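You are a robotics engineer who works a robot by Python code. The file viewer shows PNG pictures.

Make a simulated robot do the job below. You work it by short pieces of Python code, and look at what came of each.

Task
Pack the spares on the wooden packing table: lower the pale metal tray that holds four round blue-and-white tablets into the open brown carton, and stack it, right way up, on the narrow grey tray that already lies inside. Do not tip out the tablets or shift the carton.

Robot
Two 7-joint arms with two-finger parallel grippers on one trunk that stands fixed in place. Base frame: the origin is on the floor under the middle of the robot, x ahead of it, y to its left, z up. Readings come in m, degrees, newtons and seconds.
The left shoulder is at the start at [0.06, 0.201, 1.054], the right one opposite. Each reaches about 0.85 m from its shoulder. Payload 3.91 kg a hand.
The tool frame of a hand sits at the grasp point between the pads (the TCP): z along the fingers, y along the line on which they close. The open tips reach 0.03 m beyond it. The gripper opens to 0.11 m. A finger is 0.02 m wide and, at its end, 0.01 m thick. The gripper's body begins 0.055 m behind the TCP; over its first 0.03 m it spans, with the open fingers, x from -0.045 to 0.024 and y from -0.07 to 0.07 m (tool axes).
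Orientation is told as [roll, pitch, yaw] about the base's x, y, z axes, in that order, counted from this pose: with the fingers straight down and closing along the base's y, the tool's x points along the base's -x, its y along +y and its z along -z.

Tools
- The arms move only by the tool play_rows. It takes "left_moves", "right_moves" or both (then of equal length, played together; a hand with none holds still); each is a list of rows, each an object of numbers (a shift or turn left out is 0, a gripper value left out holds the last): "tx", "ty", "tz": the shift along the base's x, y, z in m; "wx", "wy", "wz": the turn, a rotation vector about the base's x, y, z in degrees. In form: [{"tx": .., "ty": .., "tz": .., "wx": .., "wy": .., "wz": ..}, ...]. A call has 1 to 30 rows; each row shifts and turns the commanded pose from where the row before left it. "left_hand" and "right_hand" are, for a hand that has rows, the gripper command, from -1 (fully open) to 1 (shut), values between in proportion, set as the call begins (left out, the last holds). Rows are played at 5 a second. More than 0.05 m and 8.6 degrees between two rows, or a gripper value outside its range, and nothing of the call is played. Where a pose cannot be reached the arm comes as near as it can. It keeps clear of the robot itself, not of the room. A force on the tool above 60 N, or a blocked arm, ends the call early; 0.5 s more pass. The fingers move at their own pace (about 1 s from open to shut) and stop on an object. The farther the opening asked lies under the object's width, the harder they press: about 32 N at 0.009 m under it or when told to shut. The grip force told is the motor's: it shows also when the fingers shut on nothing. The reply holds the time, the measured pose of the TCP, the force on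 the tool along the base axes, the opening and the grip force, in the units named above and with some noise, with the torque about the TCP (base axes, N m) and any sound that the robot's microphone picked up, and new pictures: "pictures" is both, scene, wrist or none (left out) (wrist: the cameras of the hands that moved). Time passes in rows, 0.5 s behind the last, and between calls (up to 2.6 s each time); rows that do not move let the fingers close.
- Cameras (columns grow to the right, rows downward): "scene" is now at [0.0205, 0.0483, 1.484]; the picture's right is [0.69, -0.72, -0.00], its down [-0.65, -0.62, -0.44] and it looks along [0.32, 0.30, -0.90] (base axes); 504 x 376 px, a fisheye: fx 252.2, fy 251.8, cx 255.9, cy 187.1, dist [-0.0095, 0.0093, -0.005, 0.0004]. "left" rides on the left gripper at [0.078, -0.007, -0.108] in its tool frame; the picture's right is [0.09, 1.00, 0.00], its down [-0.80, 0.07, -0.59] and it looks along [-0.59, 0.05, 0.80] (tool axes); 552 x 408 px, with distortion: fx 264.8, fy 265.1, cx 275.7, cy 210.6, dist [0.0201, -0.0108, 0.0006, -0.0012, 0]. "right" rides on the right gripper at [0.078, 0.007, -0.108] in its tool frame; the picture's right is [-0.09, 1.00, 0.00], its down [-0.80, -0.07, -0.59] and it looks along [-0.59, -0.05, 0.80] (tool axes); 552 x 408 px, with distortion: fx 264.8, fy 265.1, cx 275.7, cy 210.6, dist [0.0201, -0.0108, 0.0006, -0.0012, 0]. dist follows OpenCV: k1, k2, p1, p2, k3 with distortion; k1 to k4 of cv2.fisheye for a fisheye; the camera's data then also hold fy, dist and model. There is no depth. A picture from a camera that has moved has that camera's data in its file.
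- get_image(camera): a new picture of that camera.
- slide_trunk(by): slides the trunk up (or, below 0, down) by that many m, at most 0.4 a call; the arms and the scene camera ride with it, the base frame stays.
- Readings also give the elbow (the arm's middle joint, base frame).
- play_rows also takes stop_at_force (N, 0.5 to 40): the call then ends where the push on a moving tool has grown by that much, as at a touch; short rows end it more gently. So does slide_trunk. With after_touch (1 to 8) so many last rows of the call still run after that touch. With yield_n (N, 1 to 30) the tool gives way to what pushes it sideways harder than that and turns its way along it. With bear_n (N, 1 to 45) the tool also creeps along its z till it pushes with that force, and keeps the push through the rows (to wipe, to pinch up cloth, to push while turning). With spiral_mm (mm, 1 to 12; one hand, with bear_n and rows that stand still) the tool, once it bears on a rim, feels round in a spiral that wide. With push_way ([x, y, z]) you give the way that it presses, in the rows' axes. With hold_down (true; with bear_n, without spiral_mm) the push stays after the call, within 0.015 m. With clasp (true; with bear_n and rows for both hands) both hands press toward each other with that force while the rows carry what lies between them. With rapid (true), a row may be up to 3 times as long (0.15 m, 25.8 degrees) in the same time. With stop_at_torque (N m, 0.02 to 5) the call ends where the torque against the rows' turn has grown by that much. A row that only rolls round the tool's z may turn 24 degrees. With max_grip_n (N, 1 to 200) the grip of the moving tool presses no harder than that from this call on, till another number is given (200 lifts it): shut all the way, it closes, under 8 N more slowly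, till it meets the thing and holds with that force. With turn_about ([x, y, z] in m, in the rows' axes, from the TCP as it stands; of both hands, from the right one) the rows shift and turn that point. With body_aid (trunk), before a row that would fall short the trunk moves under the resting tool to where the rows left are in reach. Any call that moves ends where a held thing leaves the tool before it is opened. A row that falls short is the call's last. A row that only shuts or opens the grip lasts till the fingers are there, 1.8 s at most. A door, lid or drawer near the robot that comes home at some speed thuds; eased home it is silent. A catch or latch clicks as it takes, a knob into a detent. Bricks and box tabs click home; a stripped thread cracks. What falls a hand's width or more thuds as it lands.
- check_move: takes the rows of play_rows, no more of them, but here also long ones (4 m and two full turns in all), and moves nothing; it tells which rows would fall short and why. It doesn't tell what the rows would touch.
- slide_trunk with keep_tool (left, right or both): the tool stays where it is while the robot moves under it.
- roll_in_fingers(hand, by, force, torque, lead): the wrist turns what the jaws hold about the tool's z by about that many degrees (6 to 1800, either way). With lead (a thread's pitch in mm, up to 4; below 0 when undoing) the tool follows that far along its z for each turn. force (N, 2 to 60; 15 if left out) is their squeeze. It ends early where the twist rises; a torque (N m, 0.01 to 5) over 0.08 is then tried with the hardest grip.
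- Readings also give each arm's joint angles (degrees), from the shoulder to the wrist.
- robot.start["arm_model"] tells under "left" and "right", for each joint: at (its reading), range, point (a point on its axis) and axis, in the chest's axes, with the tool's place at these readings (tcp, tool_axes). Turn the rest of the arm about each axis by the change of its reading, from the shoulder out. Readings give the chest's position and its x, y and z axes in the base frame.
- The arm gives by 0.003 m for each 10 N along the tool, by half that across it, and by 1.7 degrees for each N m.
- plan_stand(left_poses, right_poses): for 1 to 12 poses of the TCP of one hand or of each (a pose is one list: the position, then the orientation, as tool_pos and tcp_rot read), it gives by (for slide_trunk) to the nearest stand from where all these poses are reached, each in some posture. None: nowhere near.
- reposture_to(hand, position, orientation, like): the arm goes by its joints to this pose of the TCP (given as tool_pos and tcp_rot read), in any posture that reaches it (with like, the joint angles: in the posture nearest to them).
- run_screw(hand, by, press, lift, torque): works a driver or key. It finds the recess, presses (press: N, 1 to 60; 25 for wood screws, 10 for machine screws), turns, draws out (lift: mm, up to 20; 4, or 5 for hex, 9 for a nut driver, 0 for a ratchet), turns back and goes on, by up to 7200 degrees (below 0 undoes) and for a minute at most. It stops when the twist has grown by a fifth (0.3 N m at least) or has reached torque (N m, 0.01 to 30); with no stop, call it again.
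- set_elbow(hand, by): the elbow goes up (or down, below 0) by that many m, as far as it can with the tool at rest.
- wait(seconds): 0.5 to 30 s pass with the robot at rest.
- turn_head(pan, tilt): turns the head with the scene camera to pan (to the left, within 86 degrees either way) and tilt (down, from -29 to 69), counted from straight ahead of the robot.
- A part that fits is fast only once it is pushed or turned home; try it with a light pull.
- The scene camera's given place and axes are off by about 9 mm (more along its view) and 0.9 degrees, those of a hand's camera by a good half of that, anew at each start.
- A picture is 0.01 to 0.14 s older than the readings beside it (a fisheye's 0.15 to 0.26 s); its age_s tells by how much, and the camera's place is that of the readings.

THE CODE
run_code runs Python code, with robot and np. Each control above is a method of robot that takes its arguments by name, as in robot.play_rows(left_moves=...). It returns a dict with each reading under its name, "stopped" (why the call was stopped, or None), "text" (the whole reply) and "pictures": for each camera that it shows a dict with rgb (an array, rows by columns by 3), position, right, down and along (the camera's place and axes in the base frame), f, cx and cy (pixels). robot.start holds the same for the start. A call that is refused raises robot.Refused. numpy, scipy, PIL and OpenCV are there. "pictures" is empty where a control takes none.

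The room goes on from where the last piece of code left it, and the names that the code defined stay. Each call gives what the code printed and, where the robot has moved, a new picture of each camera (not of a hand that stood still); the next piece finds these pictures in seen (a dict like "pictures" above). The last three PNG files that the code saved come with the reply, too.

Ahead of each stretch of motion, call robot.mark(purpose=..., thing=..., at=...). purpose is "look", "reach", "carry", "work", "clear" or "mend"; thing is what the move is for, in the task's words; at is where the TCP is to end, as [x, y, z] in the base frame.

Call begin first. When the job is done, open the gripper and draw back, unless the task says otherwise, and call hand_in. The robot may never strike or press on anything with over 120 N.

Request:
begin()

```text
The code runs in /workdir/runs/start0.
clock: 0.0
left_tool_pos: [0.3277, 0.3924, 1.1052]
left_tcp_rot: [-0.1, 0.1, 0.0]
left_wrist_force: [-0.4, -0.5, 0.3]
left_torque: [0.01, 0.0, -0.04]
left_finger_gap: 0.11
left_finger_force: 0.0
left_joint angles: [16.9, -4.9, -1.5, 100.4, -19.5, 78.6, -15.5]
left_elbow: [0.0296, 0.3089, 1.373]
right_tool_pos: [0.3749, 0.0488, 1.1683]
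right_tcp_rot: [0.0, 0.2, 0.0]
right_wrist_force: [0.8, -0.1, 0.1]
right_torque: [-0.01, 0.0, -0.02]
right_finger_gap: 0.1098
right_finger_force: 0.0
right_joint angles: [-49.4, 28.9, -2.7, 76.1, -12.3, 89.9, 48.5]
right_elbow: [0.1662, -0.1879, 1.3755]
trunk travel left (down, up): [-0.498, 0.092]
chest position: [0.001, 0.0012, 1.0544]
chest axes: [[1.0, 0.0004, -0.0012], [-0.0004, 1.0, -0.0009], [0.0012, 0.0009, 1.0]]
head pan, tilt: [43.8, 63.9]
at 0 s; pictures: scene, right, left
```

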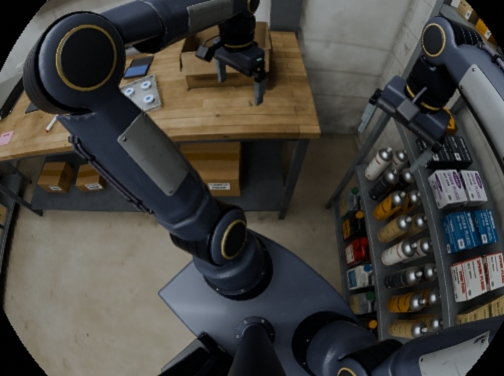

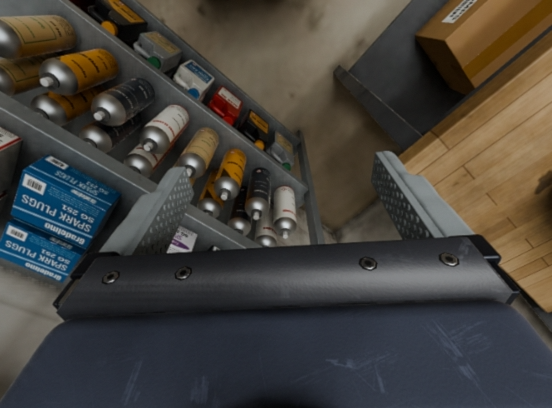

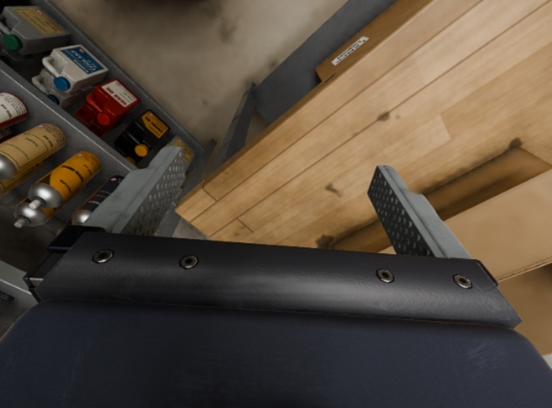

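```python
import cv2, os
from PIL import Image
print(robot.start.keys())
for k,v in robot.start['pictures'].items():
    print(k,{a:b for a,b in v.items() if a!='rgb'})
print(robot.start['arm_model'])
print([m for m in dir(robot) if not m.startswith('_')])
def save(p,name,box=None,s=2):
    im=Image.fromarray(np.asarray(p['rgb']).astype(np.uint8))
    if box: im=im.crop(box)
    im=im.resize((int(im.width*s),int(im.height*s)),Image.LANCZOS); im.save(name)
save(robot.start['pictures']['scene'],'a.png',(0,0,340,220),4)
```

```text
dict_keys(['stopped', 'text', 'clock', 'left_tool_pos', 'left_tcp_rot', 'left_wrist_force', 'left_torque', 'left_finger_gap', 'left_finger_force', 'left_joint angles', 'left_elbow', 'right_tool_pos', 'right_tcp_rot', 'right_wrist_force', 'right_torque', 'right_finger_gap', 'right_finger_force', 'right_joint angles', 'right_elbow', 'trunk travel left (down, up)', 'chest position', 'chest axes', 'head pan, tilt', 'pictures', 'arm_model'])
scene {'position': array([0.0205, 0.0483, 1.484 ]), 'right': array([ 6.930e-01, -7.209e-01, -1.000e-04]), 'down': array([-0.6479, -0.6227, -0.4387]), 'along': array([ 0.3162,  0.3041, -0.8986]), 'f': 252.2, 'cx': 255.9, 'cy': 187.1, 'fy': 251.8, 'dist': array([-0.0095,  0.0093, -0.005 ,  0.0004]), 'model': 'fisheye', 'age_s': 0.233}
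right {'position': array([0.2966, 0.0559, 1.2774]), 'right': array([ 0.0866,  0.9963, -0.0014]), 'down': array([ 0.8015, -0.0689,  0.5941]), 'along': array([ 0.5917, -0.0526, -0.8045]), 'f': 264.8, 'cx': 275.7, 'cy': 210.6, 'fy': 265.1, 'dist': array([ 0.0201, -0.0108,  0.0006, -0.0012,  0.    ]), 'model': 'radial', 'age_s': 0.043}
left {'position': array([0.252 , 0.3852, 1.2139]), 'right': array([-0.0899,  0.9959, -0.0017]), 'down': array([0.8012, 0.0734, 0.5937]), 'along': array([ 0.5915,  0.052 , -0.8046]), 'f': 264.8, 'cx': 275.7, 'cy': 210.6, 'fy': 265.1, 'dist': array([ 0.0201, -0.0108,  0.0006, -0.0012,  0.    ]), 'model': 'radial', 'age_s': 0.036}
{'left': {'at': [16.88, -4.9, -1.52, 100.35, -19.52, 78.65, -15.5], 'range': [[-129.0, 129.0], [-84.0, 118.0], [-147.0, 147.0], [2.0, 152.0], [-164.0, 164.0], [-115.0, 115.0], [-172.0, 172.0]], 'point': [[0.0589, 0.1454, -0.1508], [0.0588, 0.2004, 0.0005], [0.0504, 0.2326, 0.0963], [0.0307, 0.3077, 0.3198], [0.1251, 0.3339, 0.3003], [0.3256, 0.3896, 0.2588], [0.3256, 0.3897, 0.1888]], 'axis': [[-0.0011, 0.342, 0.9397], [-0.29, 0.8992, -0.3276], [0.0829, -0.3174, -0.9447], [-0.3152, 0.8909, -0.327], [-0.9449, -0.2626, 0.1955], [-0.2676, 0.9635, 0.0006], [-0.0011, -0.001, 1.0]], 'slides': [False, False, False, False, False, False, False], 'tcp': [0.3258, 0.3898, 0.0538], 'tool_axes': [[-1.0, -0.0004, -0.0011], [-0.0004, 1.0, 0.001], [0.0011, 0.001, -1.0]]}, 'right': {'at': [-49.37, 28.88, -2.65, 76.07, -12.26, 89.95, 48.51], 'range': [[-129.0, 129.0], [-84.0, 118.0], [-147.0, 147.0], [2.0, 152.0], [-164.0, 164.0], [-115.0, 115.0], [-172.0, 172.0]], 'point': [[0.0589, -0.1471, -0.151], [0.0588, -0.2024, 0.0001], [0.0906, -0.198, 0.0963], [0.1647, -0.1878, 0.3207], [0.2309, -0.113, 0.3208], [0.3714, 0.0459, 0.321], [0.3715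, 0.046, 0.251]], 'axis': [[0.0011, 0.3438, -0.9391], [-0.7592, 0.6115, 0.223], [0.3134, 0.0432, 0.9486], [-0.732, 0.6473, 0.2124], [0.6626, 0.749, 0.0007], [-0.749, 0.6626, 0.0001], [0.001, 0.0012, -1.0]], 'slides': [False, False, False, False, False, False, False], 'tcp': [0.3716, 0.0461, 0.116], 'tool_axes': [[-1.0, 0.0, -0.001], [0.0, 1.0, 0.0012], [0.001, 0.0012, -1.0]]}}
['Refused', 'start']
at 0 s; pictures: a.png
```

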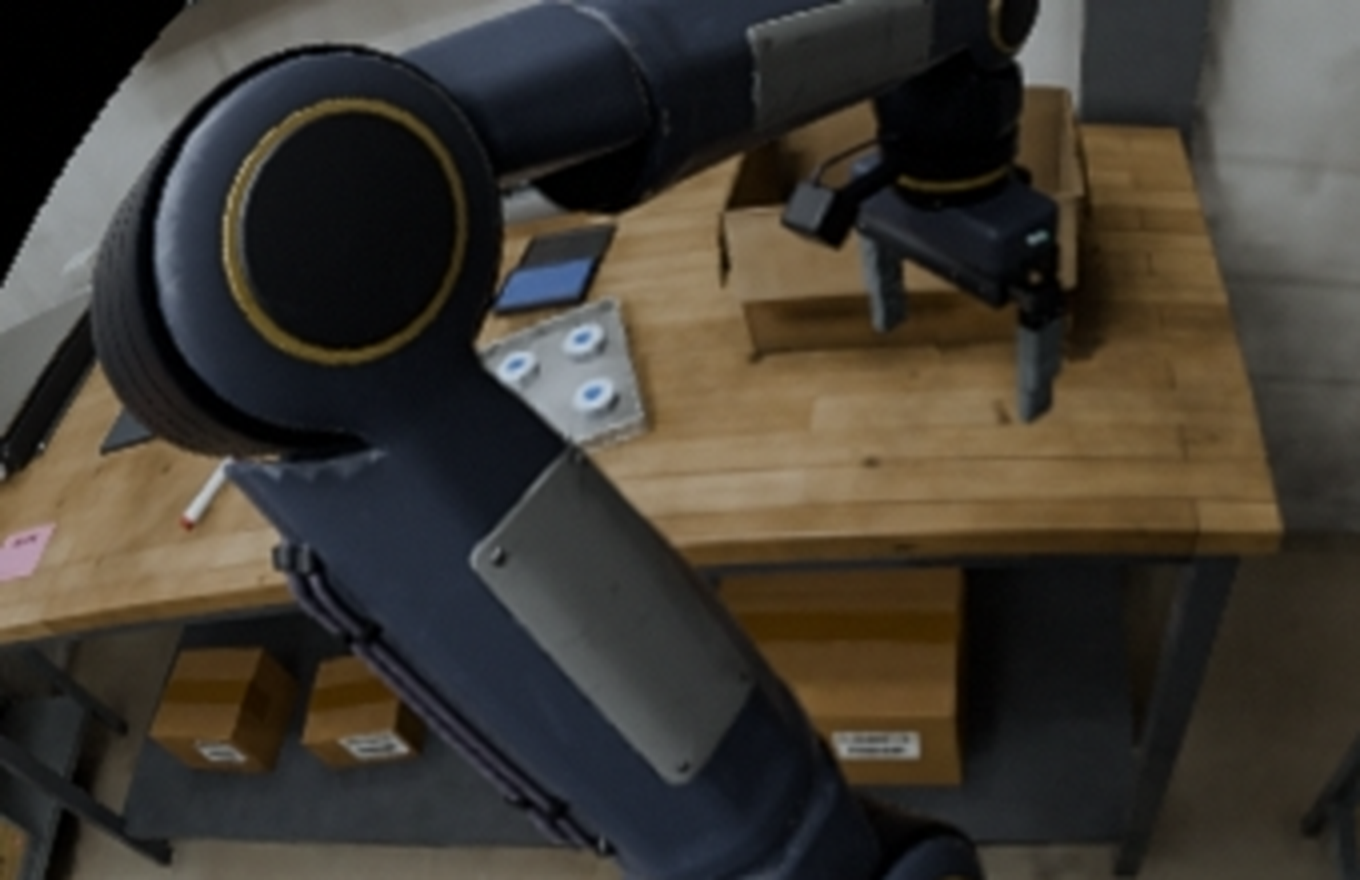

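```python
from scipy.spatial.transform import Rotation as Rot
def Kmat(p): return np.array([[p['f'],0,p['cx']],[0,p.get('fy',p['f']),p['cy']],[0,0,1.]])
def Rcam(p):
    R=np.stack([p['right'],p['down'],p['along']],1); u,s,vt=np.linalg.svd(R); return u@vt
def ray(p,uv):
    pt=np.array([[uv]],float)
    if p['model']=='fisheye': n=cv2.fisheye.undistortPoints(pt,Kmat(p),np.array(p['dist'],float))[0,0]
    else: n=cv2.undistortPoints(pt,Kmat(p),np.array(p['dist'],float))[0,0]
    d=Rcam(p)@np.array([n[0],n[1],1]); return np.array(p['position'],float),d/np.linalg.norm(d)
def onz(p,uv,z):
    o,d=ray(p,uv); return o+d*(z-o[2])/d[2]
def proj(p,P):
    P=np.atleast_2d(np.array(P,float)); c=(P-p['position'])@Rcam(p)
    if p['model']=='fisheye': r=cv2.fisheye.projectPoints(c[None],np.zeros(3),np.zeros(3),Kmat(p),np.array(p['dist'],float))[0]
    else: r=cv2.projectPoints(c,np.zeros(3),np.zeros(3),Kmat(p),np.array(p['dist'],float))[0]
    return r.reshape(-1,2)
def tri(*obs):
    A=np.zeros((3,3));b=np.zeros(3);rs=[ray(p,uv) for p,uv in obs]
    for o,d in rs:
        M=np.eye(3)-np.outer(d,d);A+=M;b+=M@o
    X=np.linalg.solve(A,b)
    return X,[np.linalg.norm(np.cross(X-o,d)) for o,d in rs]
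np.set_printoptions(precision=4,suppress=True)
S0=robot.start['pictures']['scene'];L0=robot.start['pictures']['left'];R0=robot.start['pictures']['right']
print(tri((S0,(320,132)),(L0,(176,209))))
print(tri((S0,(217.5,115.5)),(L0,(384,117))))
print(tri((S0,(188.5,89)),(L0,(516,143))))
print(tri((S0,(250.5,103.5)),(L0,(333,188))))
save(L0,'b.png',None,2)
```

```text
(array([0.5208, 0.2459, 0.8651]), [np.float64(0.0007192366796111218), np.float64(0.0007192366796111812)])
(array([0.3471, 0.5391, 0.8552]), [np.float64(0.0016843338416357174), np.float64(0.0016843338416358182)])
(array([0.3724, 0.7503, 0.8388]), [np.float64(0.00019200861834354417), np.float64(0.00019200861834344353)])
(array([0.4565, 0.492 , 0.8646]), [np.float64(0.0010529474235556537), np.float64(0.0010529474235555687)])
at 0 s; pictures: b.png
```

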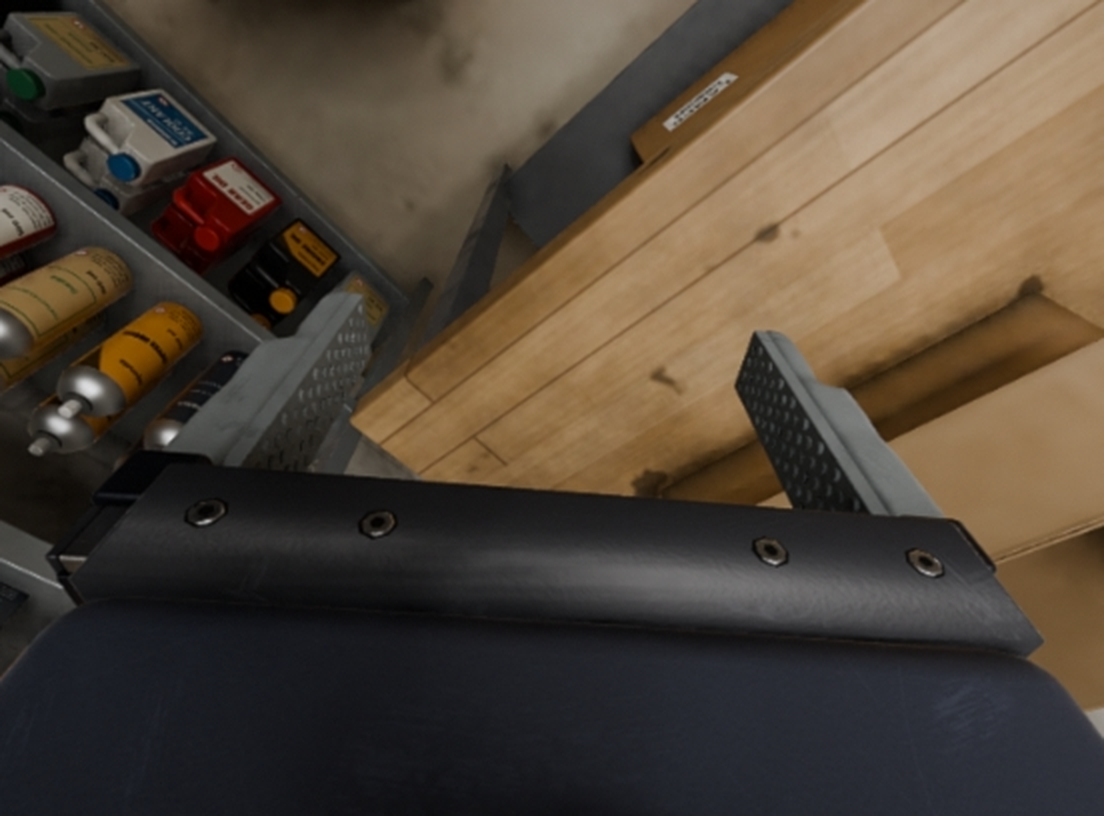

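```python
for n,uv in dict(tray_fr=(153.5,75),tray_nr=(162,106),t1=(146,85),t2=(129,92),t3=(149,99)).items(): print(n,onz(S0,uv,0.875))
for n,uv in dict(c_nl=(188.5,89),c_nr=(267,87)).items(): print(n,onz(S0,uv,0.86))
robot.mark(purpose="look",thing="tray with tablets and carton",at=[0.3277,0.3924,1.1052])
r=robot.turn_head(pan=62,tilt=40)
S1=r['pictures']['scene'];print({a:b for a,b in S1.items() if a!='rgb'})
save(S1,'a.png',(100,80,420,300),4)
```

```text
tray_fr [0.3131 0.9117 0.875 ]
tray_nr [0.2351 0.7161 0.875 ]
t1 [0.2581 0.8807 0.875 ]
t2 [0.1891 0.9091 0.875 ]
t3 [0.2226 0.793  0.875 ]
c_nl [0.3608 0.727  0.86  ]
c_nr [0.5633 0.5137 0.86  ]
{'position': array([0.0163, 0.0852, 1.5184]), 'right': array([ 0.8829, -0.4695, -0.0006]), 'down': array([-0.3024, -0.5677, -0.7657]), 'along': array([ 0.3592,  0.6762, -0.6432]), 'f': 252.2, 'cx': 255.9, 'cy': 187.1, 'fy': 251.8, 'dist': array([-0.0095,  0.0093, -0.005 ,  0.0004]), 'model': 'fisheye', 'age_s': 0.252}
at 1 s; pictures: scene, a.png
```

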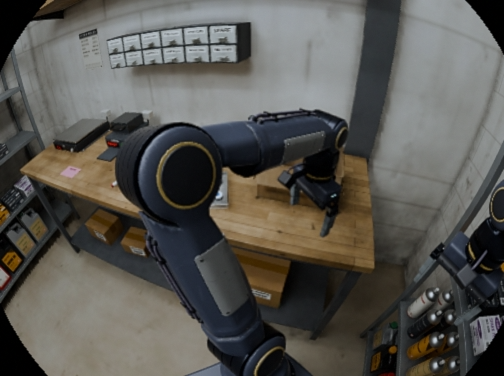

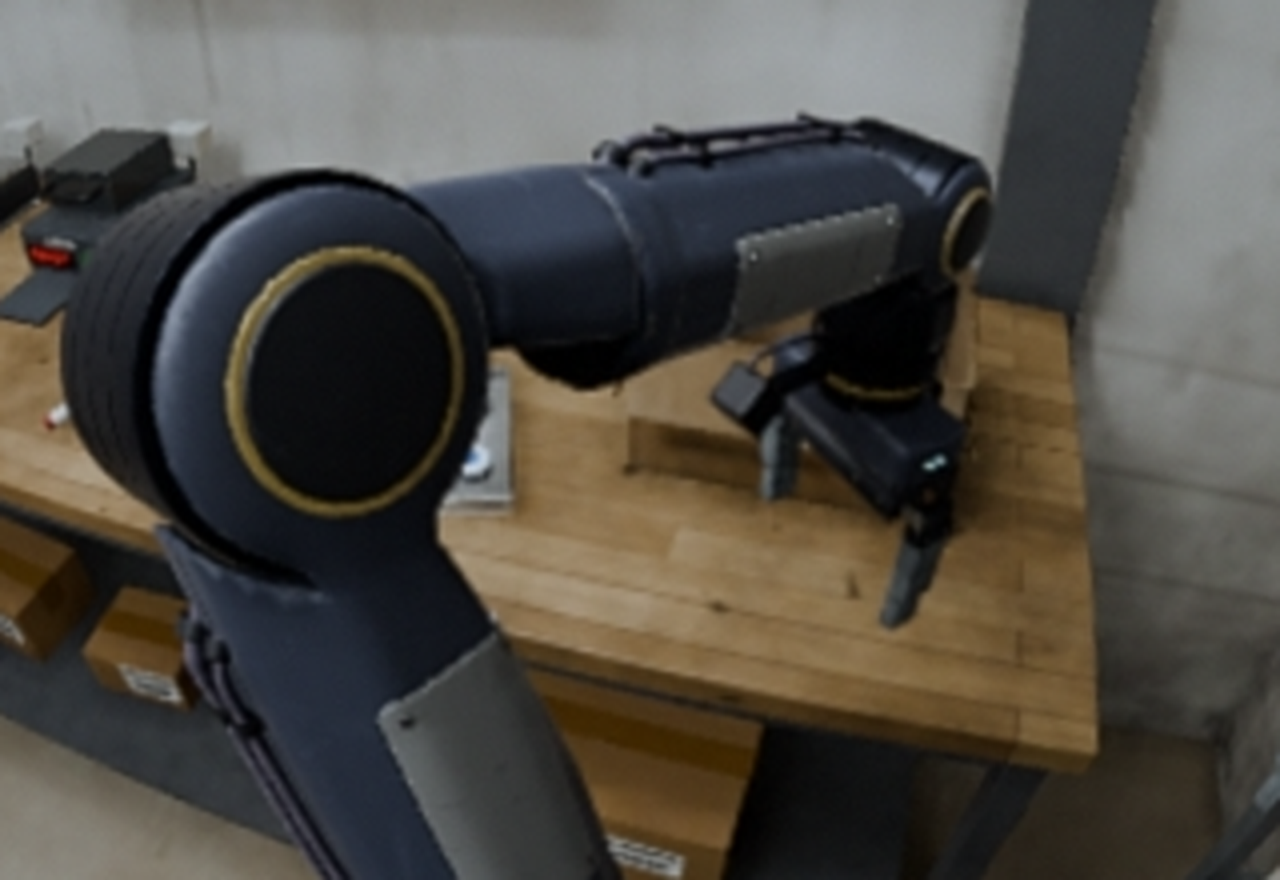

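```python
def onvert(p,uv,xy):
    o,d=ray(p,uv); t=np.dot(np.array(xy)-o[:2],d[:2])/np.dot(d[:2],d[:2]); return o+t*d
print(onvert(S0,(181,52.5),(0.361,0.727)), onvert(S0,(270,49),(0.563,0.514)))
for uv in [(187,37),(267,22.5),(266,30)]: print(onz(S0,uv,1.0))
Rbase=np.diag([-1.,1,-1])
def R_of(rpy): return Rot.from_euler('xyz',rpy,degrees=True).as_matrix()@Rbase
def rpy_of(R): return Rot.from_matrix(R@Rbase.T).as_euler('xyz',degrees=True)
def mkrows(poses):
    rows=[]
    for (p0,R0_),(p1,R1_) in zip(poses[:-1],poses[1:]):
        d=p1-p0;w=Rot.from_matrix(R1_@R0_.T).as_rotvec(degrees=True)
        rows.append(dict(tx=float(d[0]),ty=float(d[1]),tz=float(d[2]),wx=float(w[0]),wy=float(w[1]),wz=float(w[2])))
    return rows
def line(p0,R0_,p1,R1_,n,ease=True):
    p0=np.array(p0,float);p1=np.array(p1,float)
    w=Rot.from_matrix(R1_@R0_.T).as_rotvec()
    s=np.linspace(0,1,n+1)
    if ease: s=0.5-0.5*np.cos(np.pi*s)
    return [(p0+(p1-p0)*a,Rot.from_rotvec(w*a).as_matrix()@R0_) for a in s]
cur_p=np.array(robot.start['left_tool_pos']);cur_R=R_of(robot.start['left_tcp_rot'])
rows=mkrows(line(cur_p,cur_R,[0.44,0.69,1.20],R_of([0,0,44]),12))
print(robot.check_move(left_moves=rows)['text'])
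```

```text
[0.3665 0.7242 1.0287] [0.5661 0.5103 1.0302]
[0.4696 0.8458 1.    ]
[0.7544 0.6918 1.    ]
[0.7001 0.6481 1.    ]
left hand would fall short: row 9, 10, 11, 12 (row 9: joint 6 at its end (1 is at the shoulder); short by 0.018 m and 2.0 degrees; no clear posture reaches the last pose from here; with body_aid the robot looks for a place from which the rows are in reach)
at 1 s; pictures: scene
```

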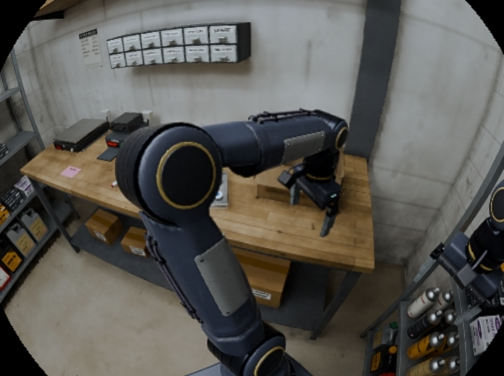

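```python
r=robot.turn_head(pan=20,tilt=58)
S2=robot.get_image(camera='scene')['pictures']['scene'];print({a:b for a,b in S2.items() if a!='rgb'})
def avg(cam,n=8):
    ps=[robot.get_image(camera=cam)['pictures'][cam] for i in range(n)]
    p=dict(ps[-1]);p['rgb']=np.mean([q['rgb'].astype(float) for q in ps],0)
    for k in ('position','right','down','along'): p[k]=np.mean([q[k] for q in ps],0)
    return p
save(S2,'a.png',(10,20,230,190),6)
```

```text
{'position': array([0.0428, 0.0273, 1.4914]), 'right': array([ 0.342 , -0.9397,  0.0005]), 'down': array([-0.7973, -0.2905, -0.529 ]), 'along': array([ 0.4972,  0.1806, -0.8486]), 'f': 252.2, 'cx': 255.9, 'cy': 187.1, 'fy': 251.8, 'dist': array([-0.0095,  0.0093, -0.005 ,  0.0004]), 'model': 'fisheye', 'age_s': 0.249}
at 3 s; pictures: scene, a.png
```

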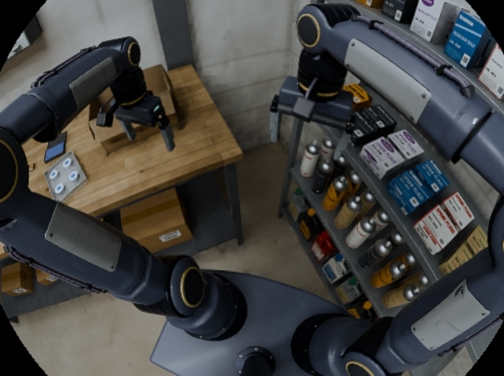

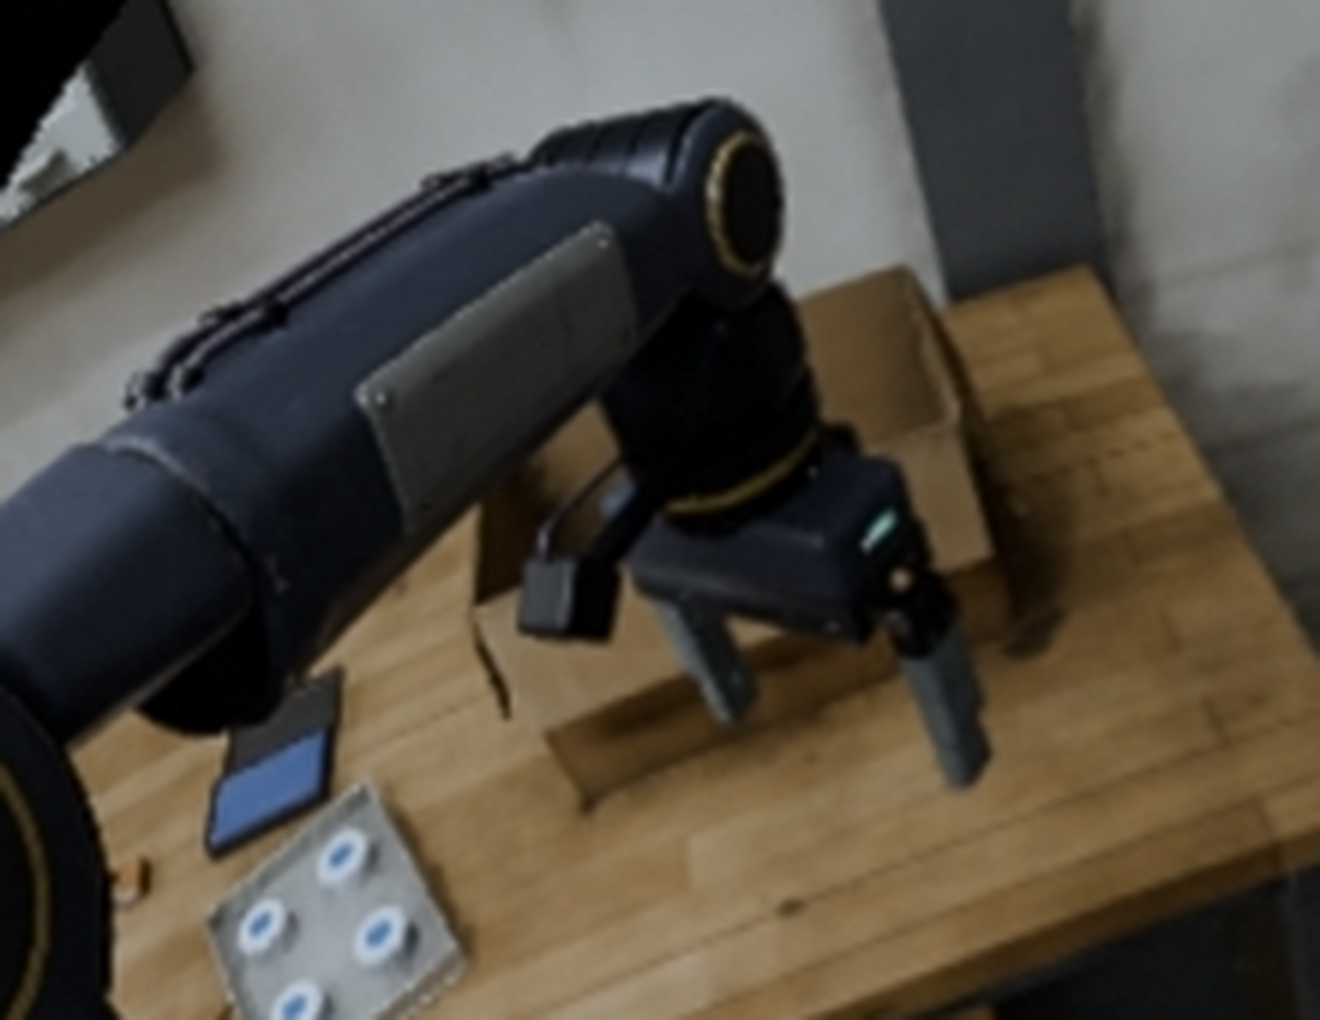

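```python
S2=avg('scene',8)
save(S2,'a.png',(30,135,110,215),12)
def ortho(p,z,x0,x1,y0,y1,res=0.0005,name='o.png',grid=0.05):
    xs=np.arange(x0,x1,res);ys=np.arange(y1,y0,-res)
    X,Y=np.meshgrid(xs,ys);P=np.stack([X.ravel(),Y.ravel(),np.full(X.size,z)],1)
    uv=proj(p,P).astype(np.float32).reshape(*X.shape,2)
    im=cv2.remap(np.asarray(p['rgb']).astype(np.float32),uv[...,0],uv[...,1],cv2.INTER_CUBIC).clip(0,255).astype(np.uint8)
    for x in np.arange(np.ceil(x0/grid)*grid,x1,grid):
        c=int(round((x-x0)/res));cv2.putText(im,'%.2f'%x,(c-15,12),0,0.4,(255,255,0))
        for y in np.arange(np.ceil(y0/grid)*grid,y1,grid):
            r_=int(round((y1-y)/res));cv2.drawMarker(im,(c,r_),(0,255,0),cv2.MARKER_CROSS,6)
    for y in np.arange(np.ceil(y0/grid)*grid,y1,grid): cv2.putText(im,'%.2f'%y,(0,int((y1-y)/res)+4),0,0.4,(255,255,0))
    Image.fromarray(im).save(name);return im
ortho(S2,0.88,0.0,0.45,0.62,1.05,name='b.png');
for uv in [(475,607),(955,425),(905,265),(480,500)]: print(onz(S2,(10+uv[0]/6-.5,20+uv[1]/6-.5),1.03))
for uv in [(585,800),(1015,640)]: print(onz(S2,(10+uv[0]/6-.5,20+uv[1]/6-.5),0.86))
```

```text
[0.3671 0.7296 1.03  ]
[0.5632 0.5162 1.03  ]
[0.714  0.6627 1.03  ]
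[0.4446 0.8113 1.03  ]
[0.3642 0.7378 0.86  ]
[0.5651 0.5215 0.86  ]
at 3 s; pictures: a.png, b.png
```

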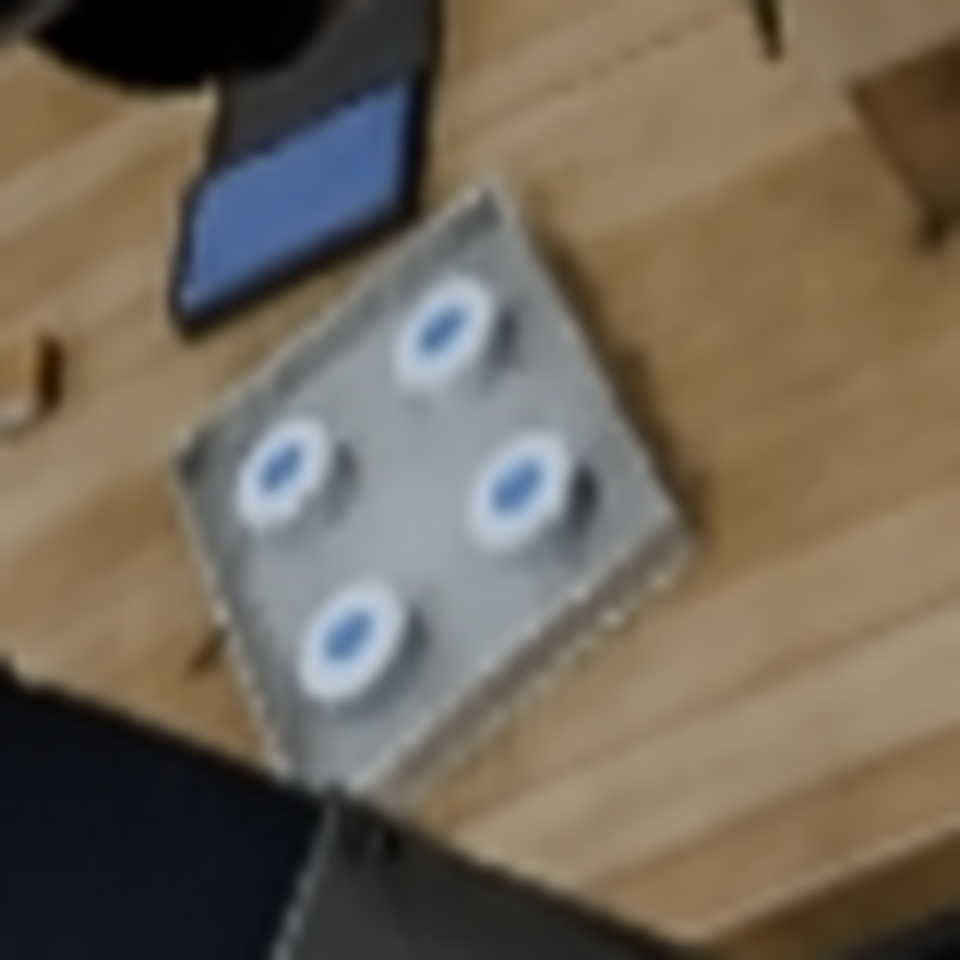

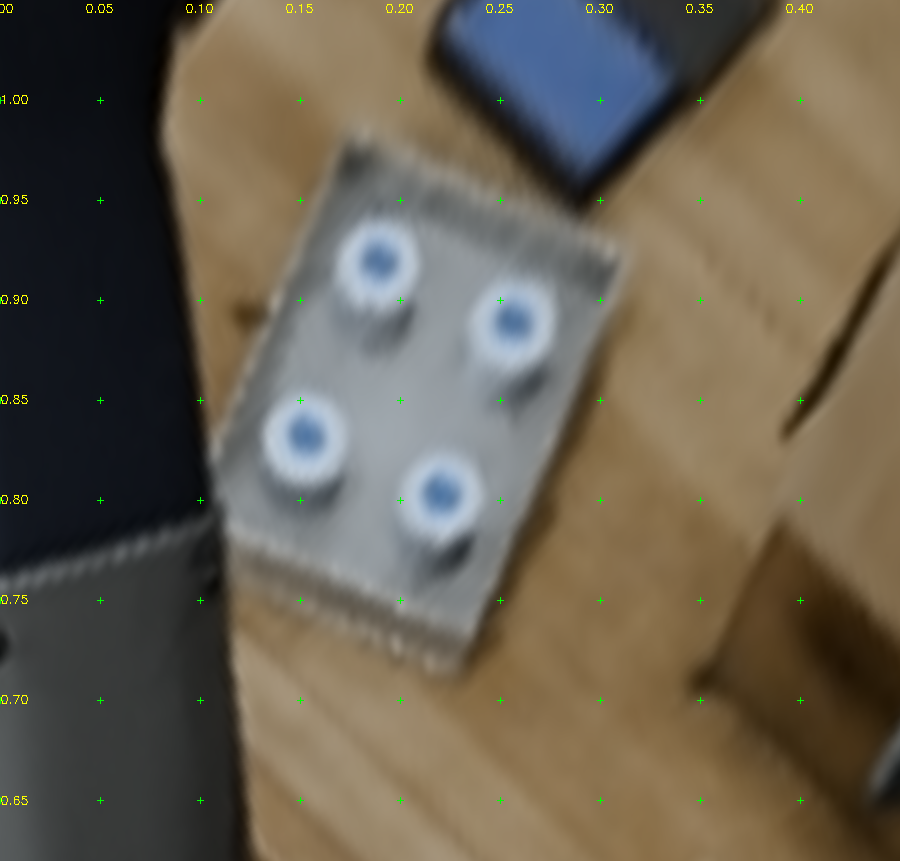

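```python
from scipy.optimize import least_squares
AM=robot.start['arm_model']['left']
chest0=np.array(robot.start['chest position']);CA=np.array(robot.start['chest axes'])
def fk(q,dz=0.,full=False):
    T=np.eye(4);pts=[]
    for i in range(7):
        a=np.array(AM['axis'][i]);a=a/np.linalg.norm(a);p=np.array(AM['point'][i])
        pts.append(T[:3,:3]@p+T[:3,3])
        R=Rot.from_rotvec(a*np.radians(q[i]-AM['at'][i])).as_matrix()
        M=np.eye(4);M[:3,:3]=R;M[:3,3]=p-R@p;T=T@M
    c=chest0+[0,0,dz]
    p=CA.T@(T[:3,:3]@np.array(AM['tcp'])+T[:3,3])+c;R=CA.T@T[:3,:3]@np.array(AM['tool_axes']).T
    if full: return p,R,[CA.T@x+c for x in pts]
    return p,R
rng=np.array(AM['range'])
def ik(p,R,q0,dz=0.):
    def f(q):
        a,b=fk(q,dz);return np.r_[(a-p)*100,Rot.from_matrix(b@R.T).as_rotvec()*20,(q-q0)*0.001]
    s=least_squares(f,np.clip(q0,rng[:,0]+2.1,rng[:,1]-2.1),bounds=(rng[:,0]+2,rng[:,1]-2))
    return s.x,np.linalg.norm(s.fun[:3])/100,np.degrees(np.linalg.norm(s.fun[3:6])/20)
q0=np.array(robot.start['left_joint angles']);print(fk(q0,0,True))
for dz in (0,0.09):
  for p,rpy in [([0.45,0.66,1.16],[0,0,30]),([0.45,0.66,1.16],[0,-10,30]),([0.47,0.68,1.14],[0,-10,30]),([0.5,0.67,1.12],[0,-10,44]),([0.5,0.67,1.12],[0,-15,44]),([0.59,0.64,1.08],[0,-20,44]),([0.59,0.64,0.92],[0,-15,44]),([0.166,0.762,0.89],[0,-20,-22.5])]:
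    q,e,er=ik(np.array(p),R_of(rpy),q0,dz);print(dz,p,rpy,q.round(0),round(e,4),round(er,1))
```

```text
(array([0.3267, 0.391 , 1.1072]), array([[-1.    , -0.0006,  0.    ],
       [-0.0006,  1.    , -0.0002],
       [-0.    , -0.0002, -1.    ]]), [array([0.0597, 0.1465, 0.9034]), array([0.0597, 0.2016, 1.0546]), array([0.0514, 0.2339, 1.1504]), array([0.032 , 0.3092, 1.3739]), array([0.1263, 0.3354, 1.3542]), array([0.3267, 0.3911, 1.3122]), array([0.3267, 0.3911, 1.2422])])
0 [0.45, 0.66, 1.16] [0, 0, 30] [ 40.  46.   4.   4. -21. 112. -19.] 0.0148 4.0
0 [0.45, 0.66, 1.16] [0, -10, 30] [ 41.  41.   0.  12. -13. 103. -18.] 0.0 0.0
0 [0.47, 0.68, 1.14] [0, -10, 30] [ 41.  48.   4.   4. -17. 103. -19.] 0.0064 1.8
0 [0.5, 0.67, 1.12] [0, -10, 44] [ 38.  51.   2.   4. -19. 100.  -2.] 0.0069 2.0
0 [0.5, 0.67, 1.12] [0, -15, 44] [ 38.  46.  -2.  13. -15.  93.  -1.] 0.0 0.0
0 [0.59, 0.64, 1.08] [0, -20, 44] [ 31.  57.  -1.   4. -19.  87.   5.] 0.0028 0.8
0 [0.59, 0.64, 0.92] [0, -15, 44] [ 35.  62.  -4.  22. -15.  70.   8.] 0.0 0.0
0 [0.166, 0.762, 0.89] [0, -20, -22.5] [  92.   44.   15.   50.    7.   73. -109.] 0.0 0.0
0.09 [0.45, 0.66, 1.16] [0, 0, 30] [ 42.  46.  -2.  19. -14. 100. -17.] 0.0 0.0
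0.09 [0.45, 0.66, 1.16] [0, -10, 30] [ 42.  35.  -4.  41.  -9.  80. -16.] 0.0 0.0
0.09 [0.47, 0.68, 1.14] [0, -10, 30] [ 43.  43.  -1.  30. -10.  84. -17.] 0.0 0.0
0.09 [0.5, 0.67, 1.12] [0, -10, 44] [ 40.  47.  -4.  27. -12.  83.   0.] 0.0 0.0
0.09 [0.5, 0.67, 1.12] [0, -15, 44] [ 39.  42.  -6.  38. -11.  72.   1.] 0.0 0.0
0.09 [0.59, 0.64, 1.08] [0, -20, 44] [ 33.  53.  -5.  28. -15.  68.   9.] 0.0 0.0
0.09 [0.59, 0.64, 0.92] [0, -15, 44] [ 37.  68.  -4.  24. -15.  60.   8.] 0.0 0.0
0.09 [0.166, 0.762, 0.89] [0, -20, -22.5] [  94.   54.   19.   49.    2.   65. -110.] 0.0 0.0
at 3 s; pictures: none, as the robot has not moved
```

```python
def tiltR(yaw,tilt,toward):
    ax=np.array([np.sin(np.radians(toward)),-np.cos(np.radians(toward)),0])
    return Rot.from_rotvec(ax*np.radians(tilt)).as_matrix()@R_of([0,0,yaw])
R1=tiltR(-15,14,55);print(R1[:,2])
P1=np.array([0.455,0.695,1.11])
print('cam',P1+R1@np.array([0.078,-0.007,-0.108]))
print(ik(P1,R1,q0))
rows=mkrows(line(cur_p,cur_R,P1,R1,12))
print(robot.check_move(left_moves=rows)['text'])
```

```text
[ 0.1388  0.1982 -0.9703]
cam [0.3634 0.6878 1.2067]
(array([ 42.8823,  40.1498,   0.9367,  24.0942, -17.4852,  87.6456,
       -62.4754]), np.float64(9.283924922257667e-06), np.float64(0.0028102903199075844))
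every row is in reach
at 3 s; pictures: scene
```

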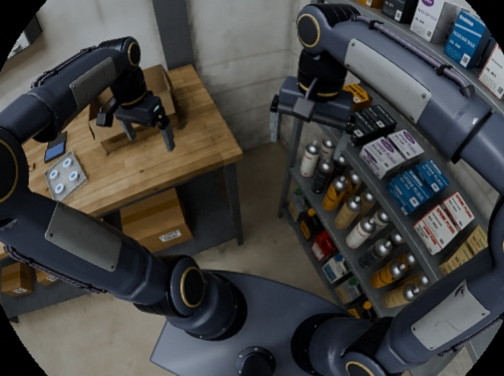

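```python
P1=np.array([0.455,0.70,1.115])
rows=mkrows(line(cur_p,cur_R,P1,R1,12))
robot.mark(purpose="look",thing="narrow grey tray inside the carton",at=P1.tolist())
def go(rows,**kw):
    global last,cur_p,cur_R,cur_q
    last=robot.play_rows(left_moves=rows,**kw);upd(last);return last
def upd(r):
    global cur_p,cur_R,cur_q
    cur_p=np.array(r['left_tool_pos']);cur_R=R_of(r['left_tcp_rot']);cur_q=np.array(r['left_joint angles'])
    print('\n'.join(l for l in r['text'].split('\n') if not l.startswith('right')))
go(rows)
L1=avg('left',6);S3=avg('scene',4)
save(L1,'a.png',None,2.5)
```

```text
clock: 6.2
left_tool_pos: [0.4555, 0.6993, 1.1184]
left_tcp_rot: [12.9, -4.9, -15.5]
left_wrist_force: [-0.3, 0.4, 0.0]
left_torque: [-0.01, 0.0, -0.03]
left_finger_gap: 0.11
left_finger_force: 0.1
left_joint angles: [41.0, 41.6, -8.6, 19.5, -9.2, 90.3, -64.9]
left_elbow: [0.2314, 0.4242, 1.2416]
left joints allow a turn about the tool's z of: [110.0, -240.0]
trunk travel left (down, up): [-0.498, 0.092]
chest position: [0.0024, 0.0014, 1.0541]
chest axes: [[1.0, 0.0, -0.0017], [0.0, 1.0, -0.0015], [0.0017, 0.0015, 1.0]]
head pan, tilt: [20.0, 58.0]
at 6 s; pictures: scene, left, a.png
```

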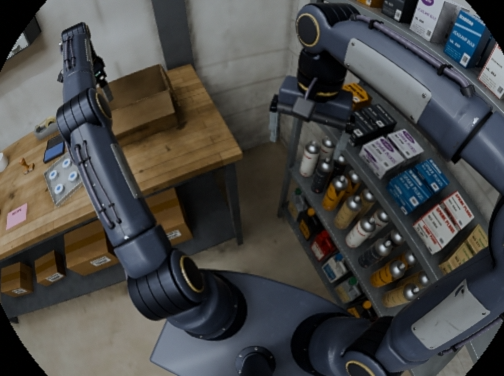

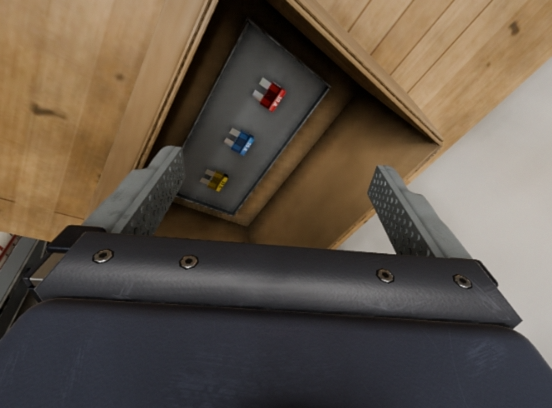

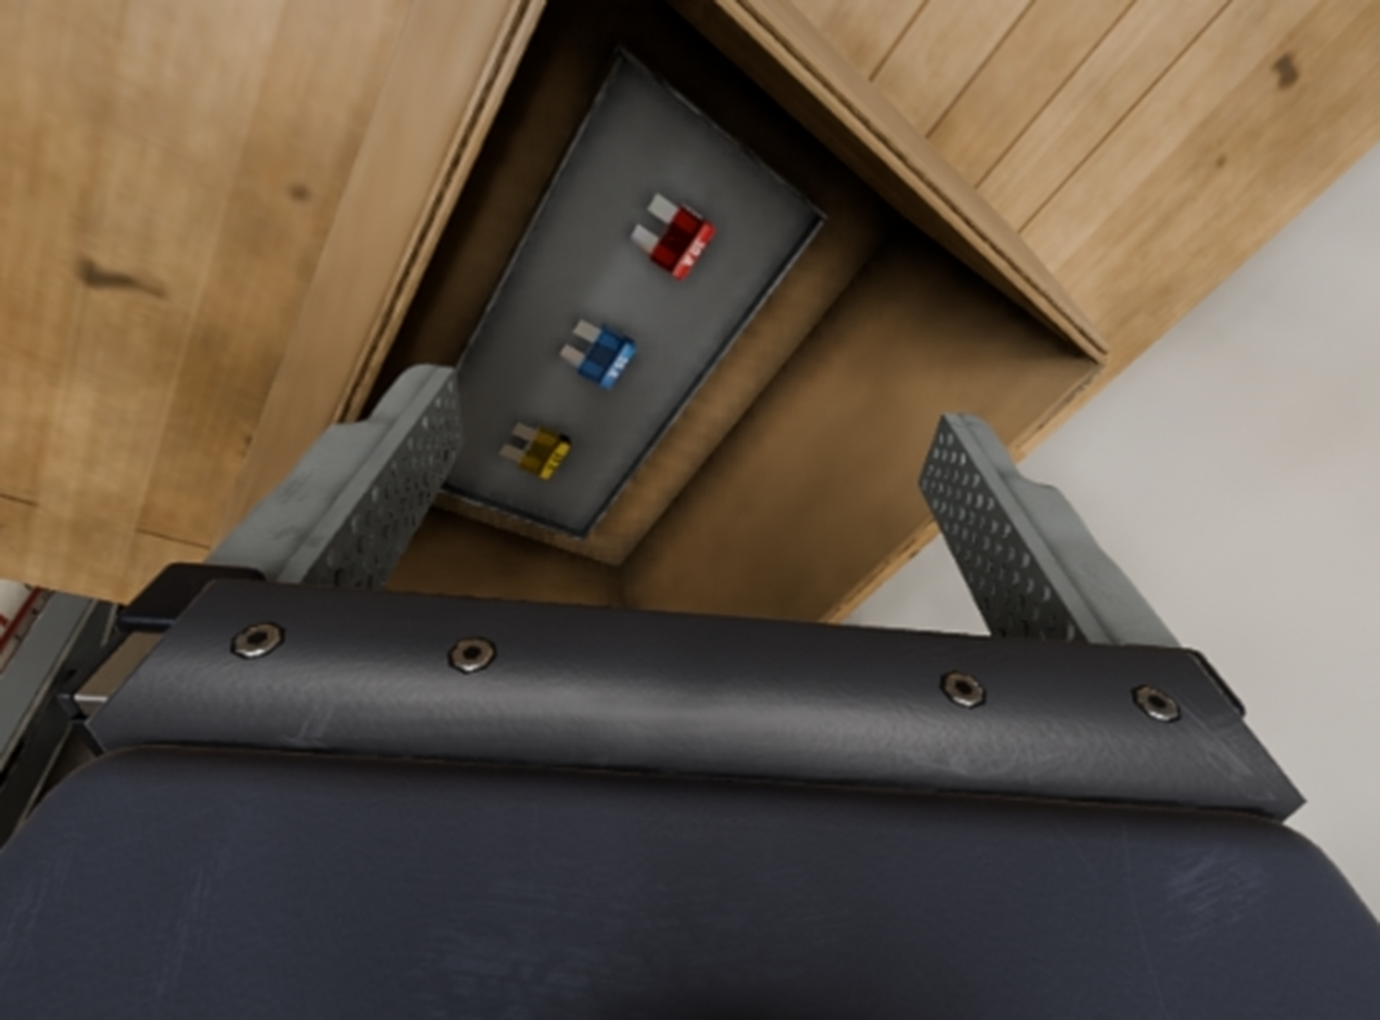

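```python
def px(uv,s=2.5,o=(0,0)): return (o[0]+(uv[0]+.5)/s-.5,o[1]+(uv[1]+.5)/s-.5)
print('knot',tri((L1,px((95,270))),(L0,px((660,374),2))))
print('knot2',tri((L1,px((160,290))),(L0,px((680,388),2))))
for z in (0.865,0.875,0.885,0.895):
    print(z,[onz(L1,px(uv),z)[:2] for uv in [(621,45),(828,217),(585,539),(440,490)]])
for z in (0.85,0.86,0.87): print('floor',z,[onz(L1,px(uv),z)[:2] for uv in [(893,222),(620,566)]])
for z in (1.01,1.02,1.03,1.04): print('rim',z,[onz(L1,px(uv),z)[:2] for uv in [(1100,362),(722,0),(545,0),(360,415),(820,620)]])
g=dict(L1);g['rgb']=255*(L1['rgb']/255)**0.6
save(g,'a.png',(130,0,460,260),4)
ortho(g,0.885,0.30,0.78,0.47,0.93,name='b.png');
save(S3,'c.png',(80,45,210,160),8)
```

```text
knot (array([0.4491, 0.4844, 0.8729]), [np.float64(0.001766848392516964), np.float64(0.0017668483925168846)])
knot2 (array([0.4624, 0.5025, 0.8712]), [np.float64(0.0005491279314651086), np.float64(0.0005491279314651741)])
0.865 [array([0.4126, 0.7319]), array([0.5055, 0.824 ]), array([0.6845, 0.641 ]), array([0.6121, 0.5675])]
0.875 [array([0.4112, 0.7308]), array([0.5014, 0.8202]), array([0.6754, 0.6424]), array([0.605, 0.571])]
0.885 [array([0.4098, 0.7296]), array([0.4974, 0.8165]), array([0.6662, 0.6439]), array([0.5979, 0.5746])]
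0.895 [array([0.4084, 0.7285]), array([0.4933, 0.8127]), array([0.657 , 0.6454]), array([0.5908, 0.5782])]
floor 0.85 [array([0.5234, 0.8685]), array([0.7355, 0.6567])]
floor 0.86 [array([0.5191, 0.8637]), array([0.7254, 0.6576])]
floor 0.87 [array([0.5147, 0.8588]), array([0.7152, 0.6586])]
rim 1.01 [array([0.5315, 0.8846]), array([0.3884, 0.7423]), array([0.3809, 0.6995]), array([0.4725, 0.6085]), array([0.6511, 0.7622])]
rim 1.02 [array([0.5234, 0.8751]), array([0.3872, 0.7398]), array([0.3801, 0.6992]), array([0.4672, 0.6126]), array([0.6371, 0.7588])]
rim 1.03 [array([0.5152, 0.8657]), array([0.3861, 0.7373]), array([0.3793, 0.6988]), array([0.4619, 0.6167]), array([0.623 , 0.7554])]
rim 1.04 [array([0.507 , 0.8563]), array([0.3849, 0.7349]), array([0.3785, 0.6984]), array([0.4566, 0.6208]), array([0.609 , 0.7519])]
at 6 s; pictures: a.png, b.png, c.png
```

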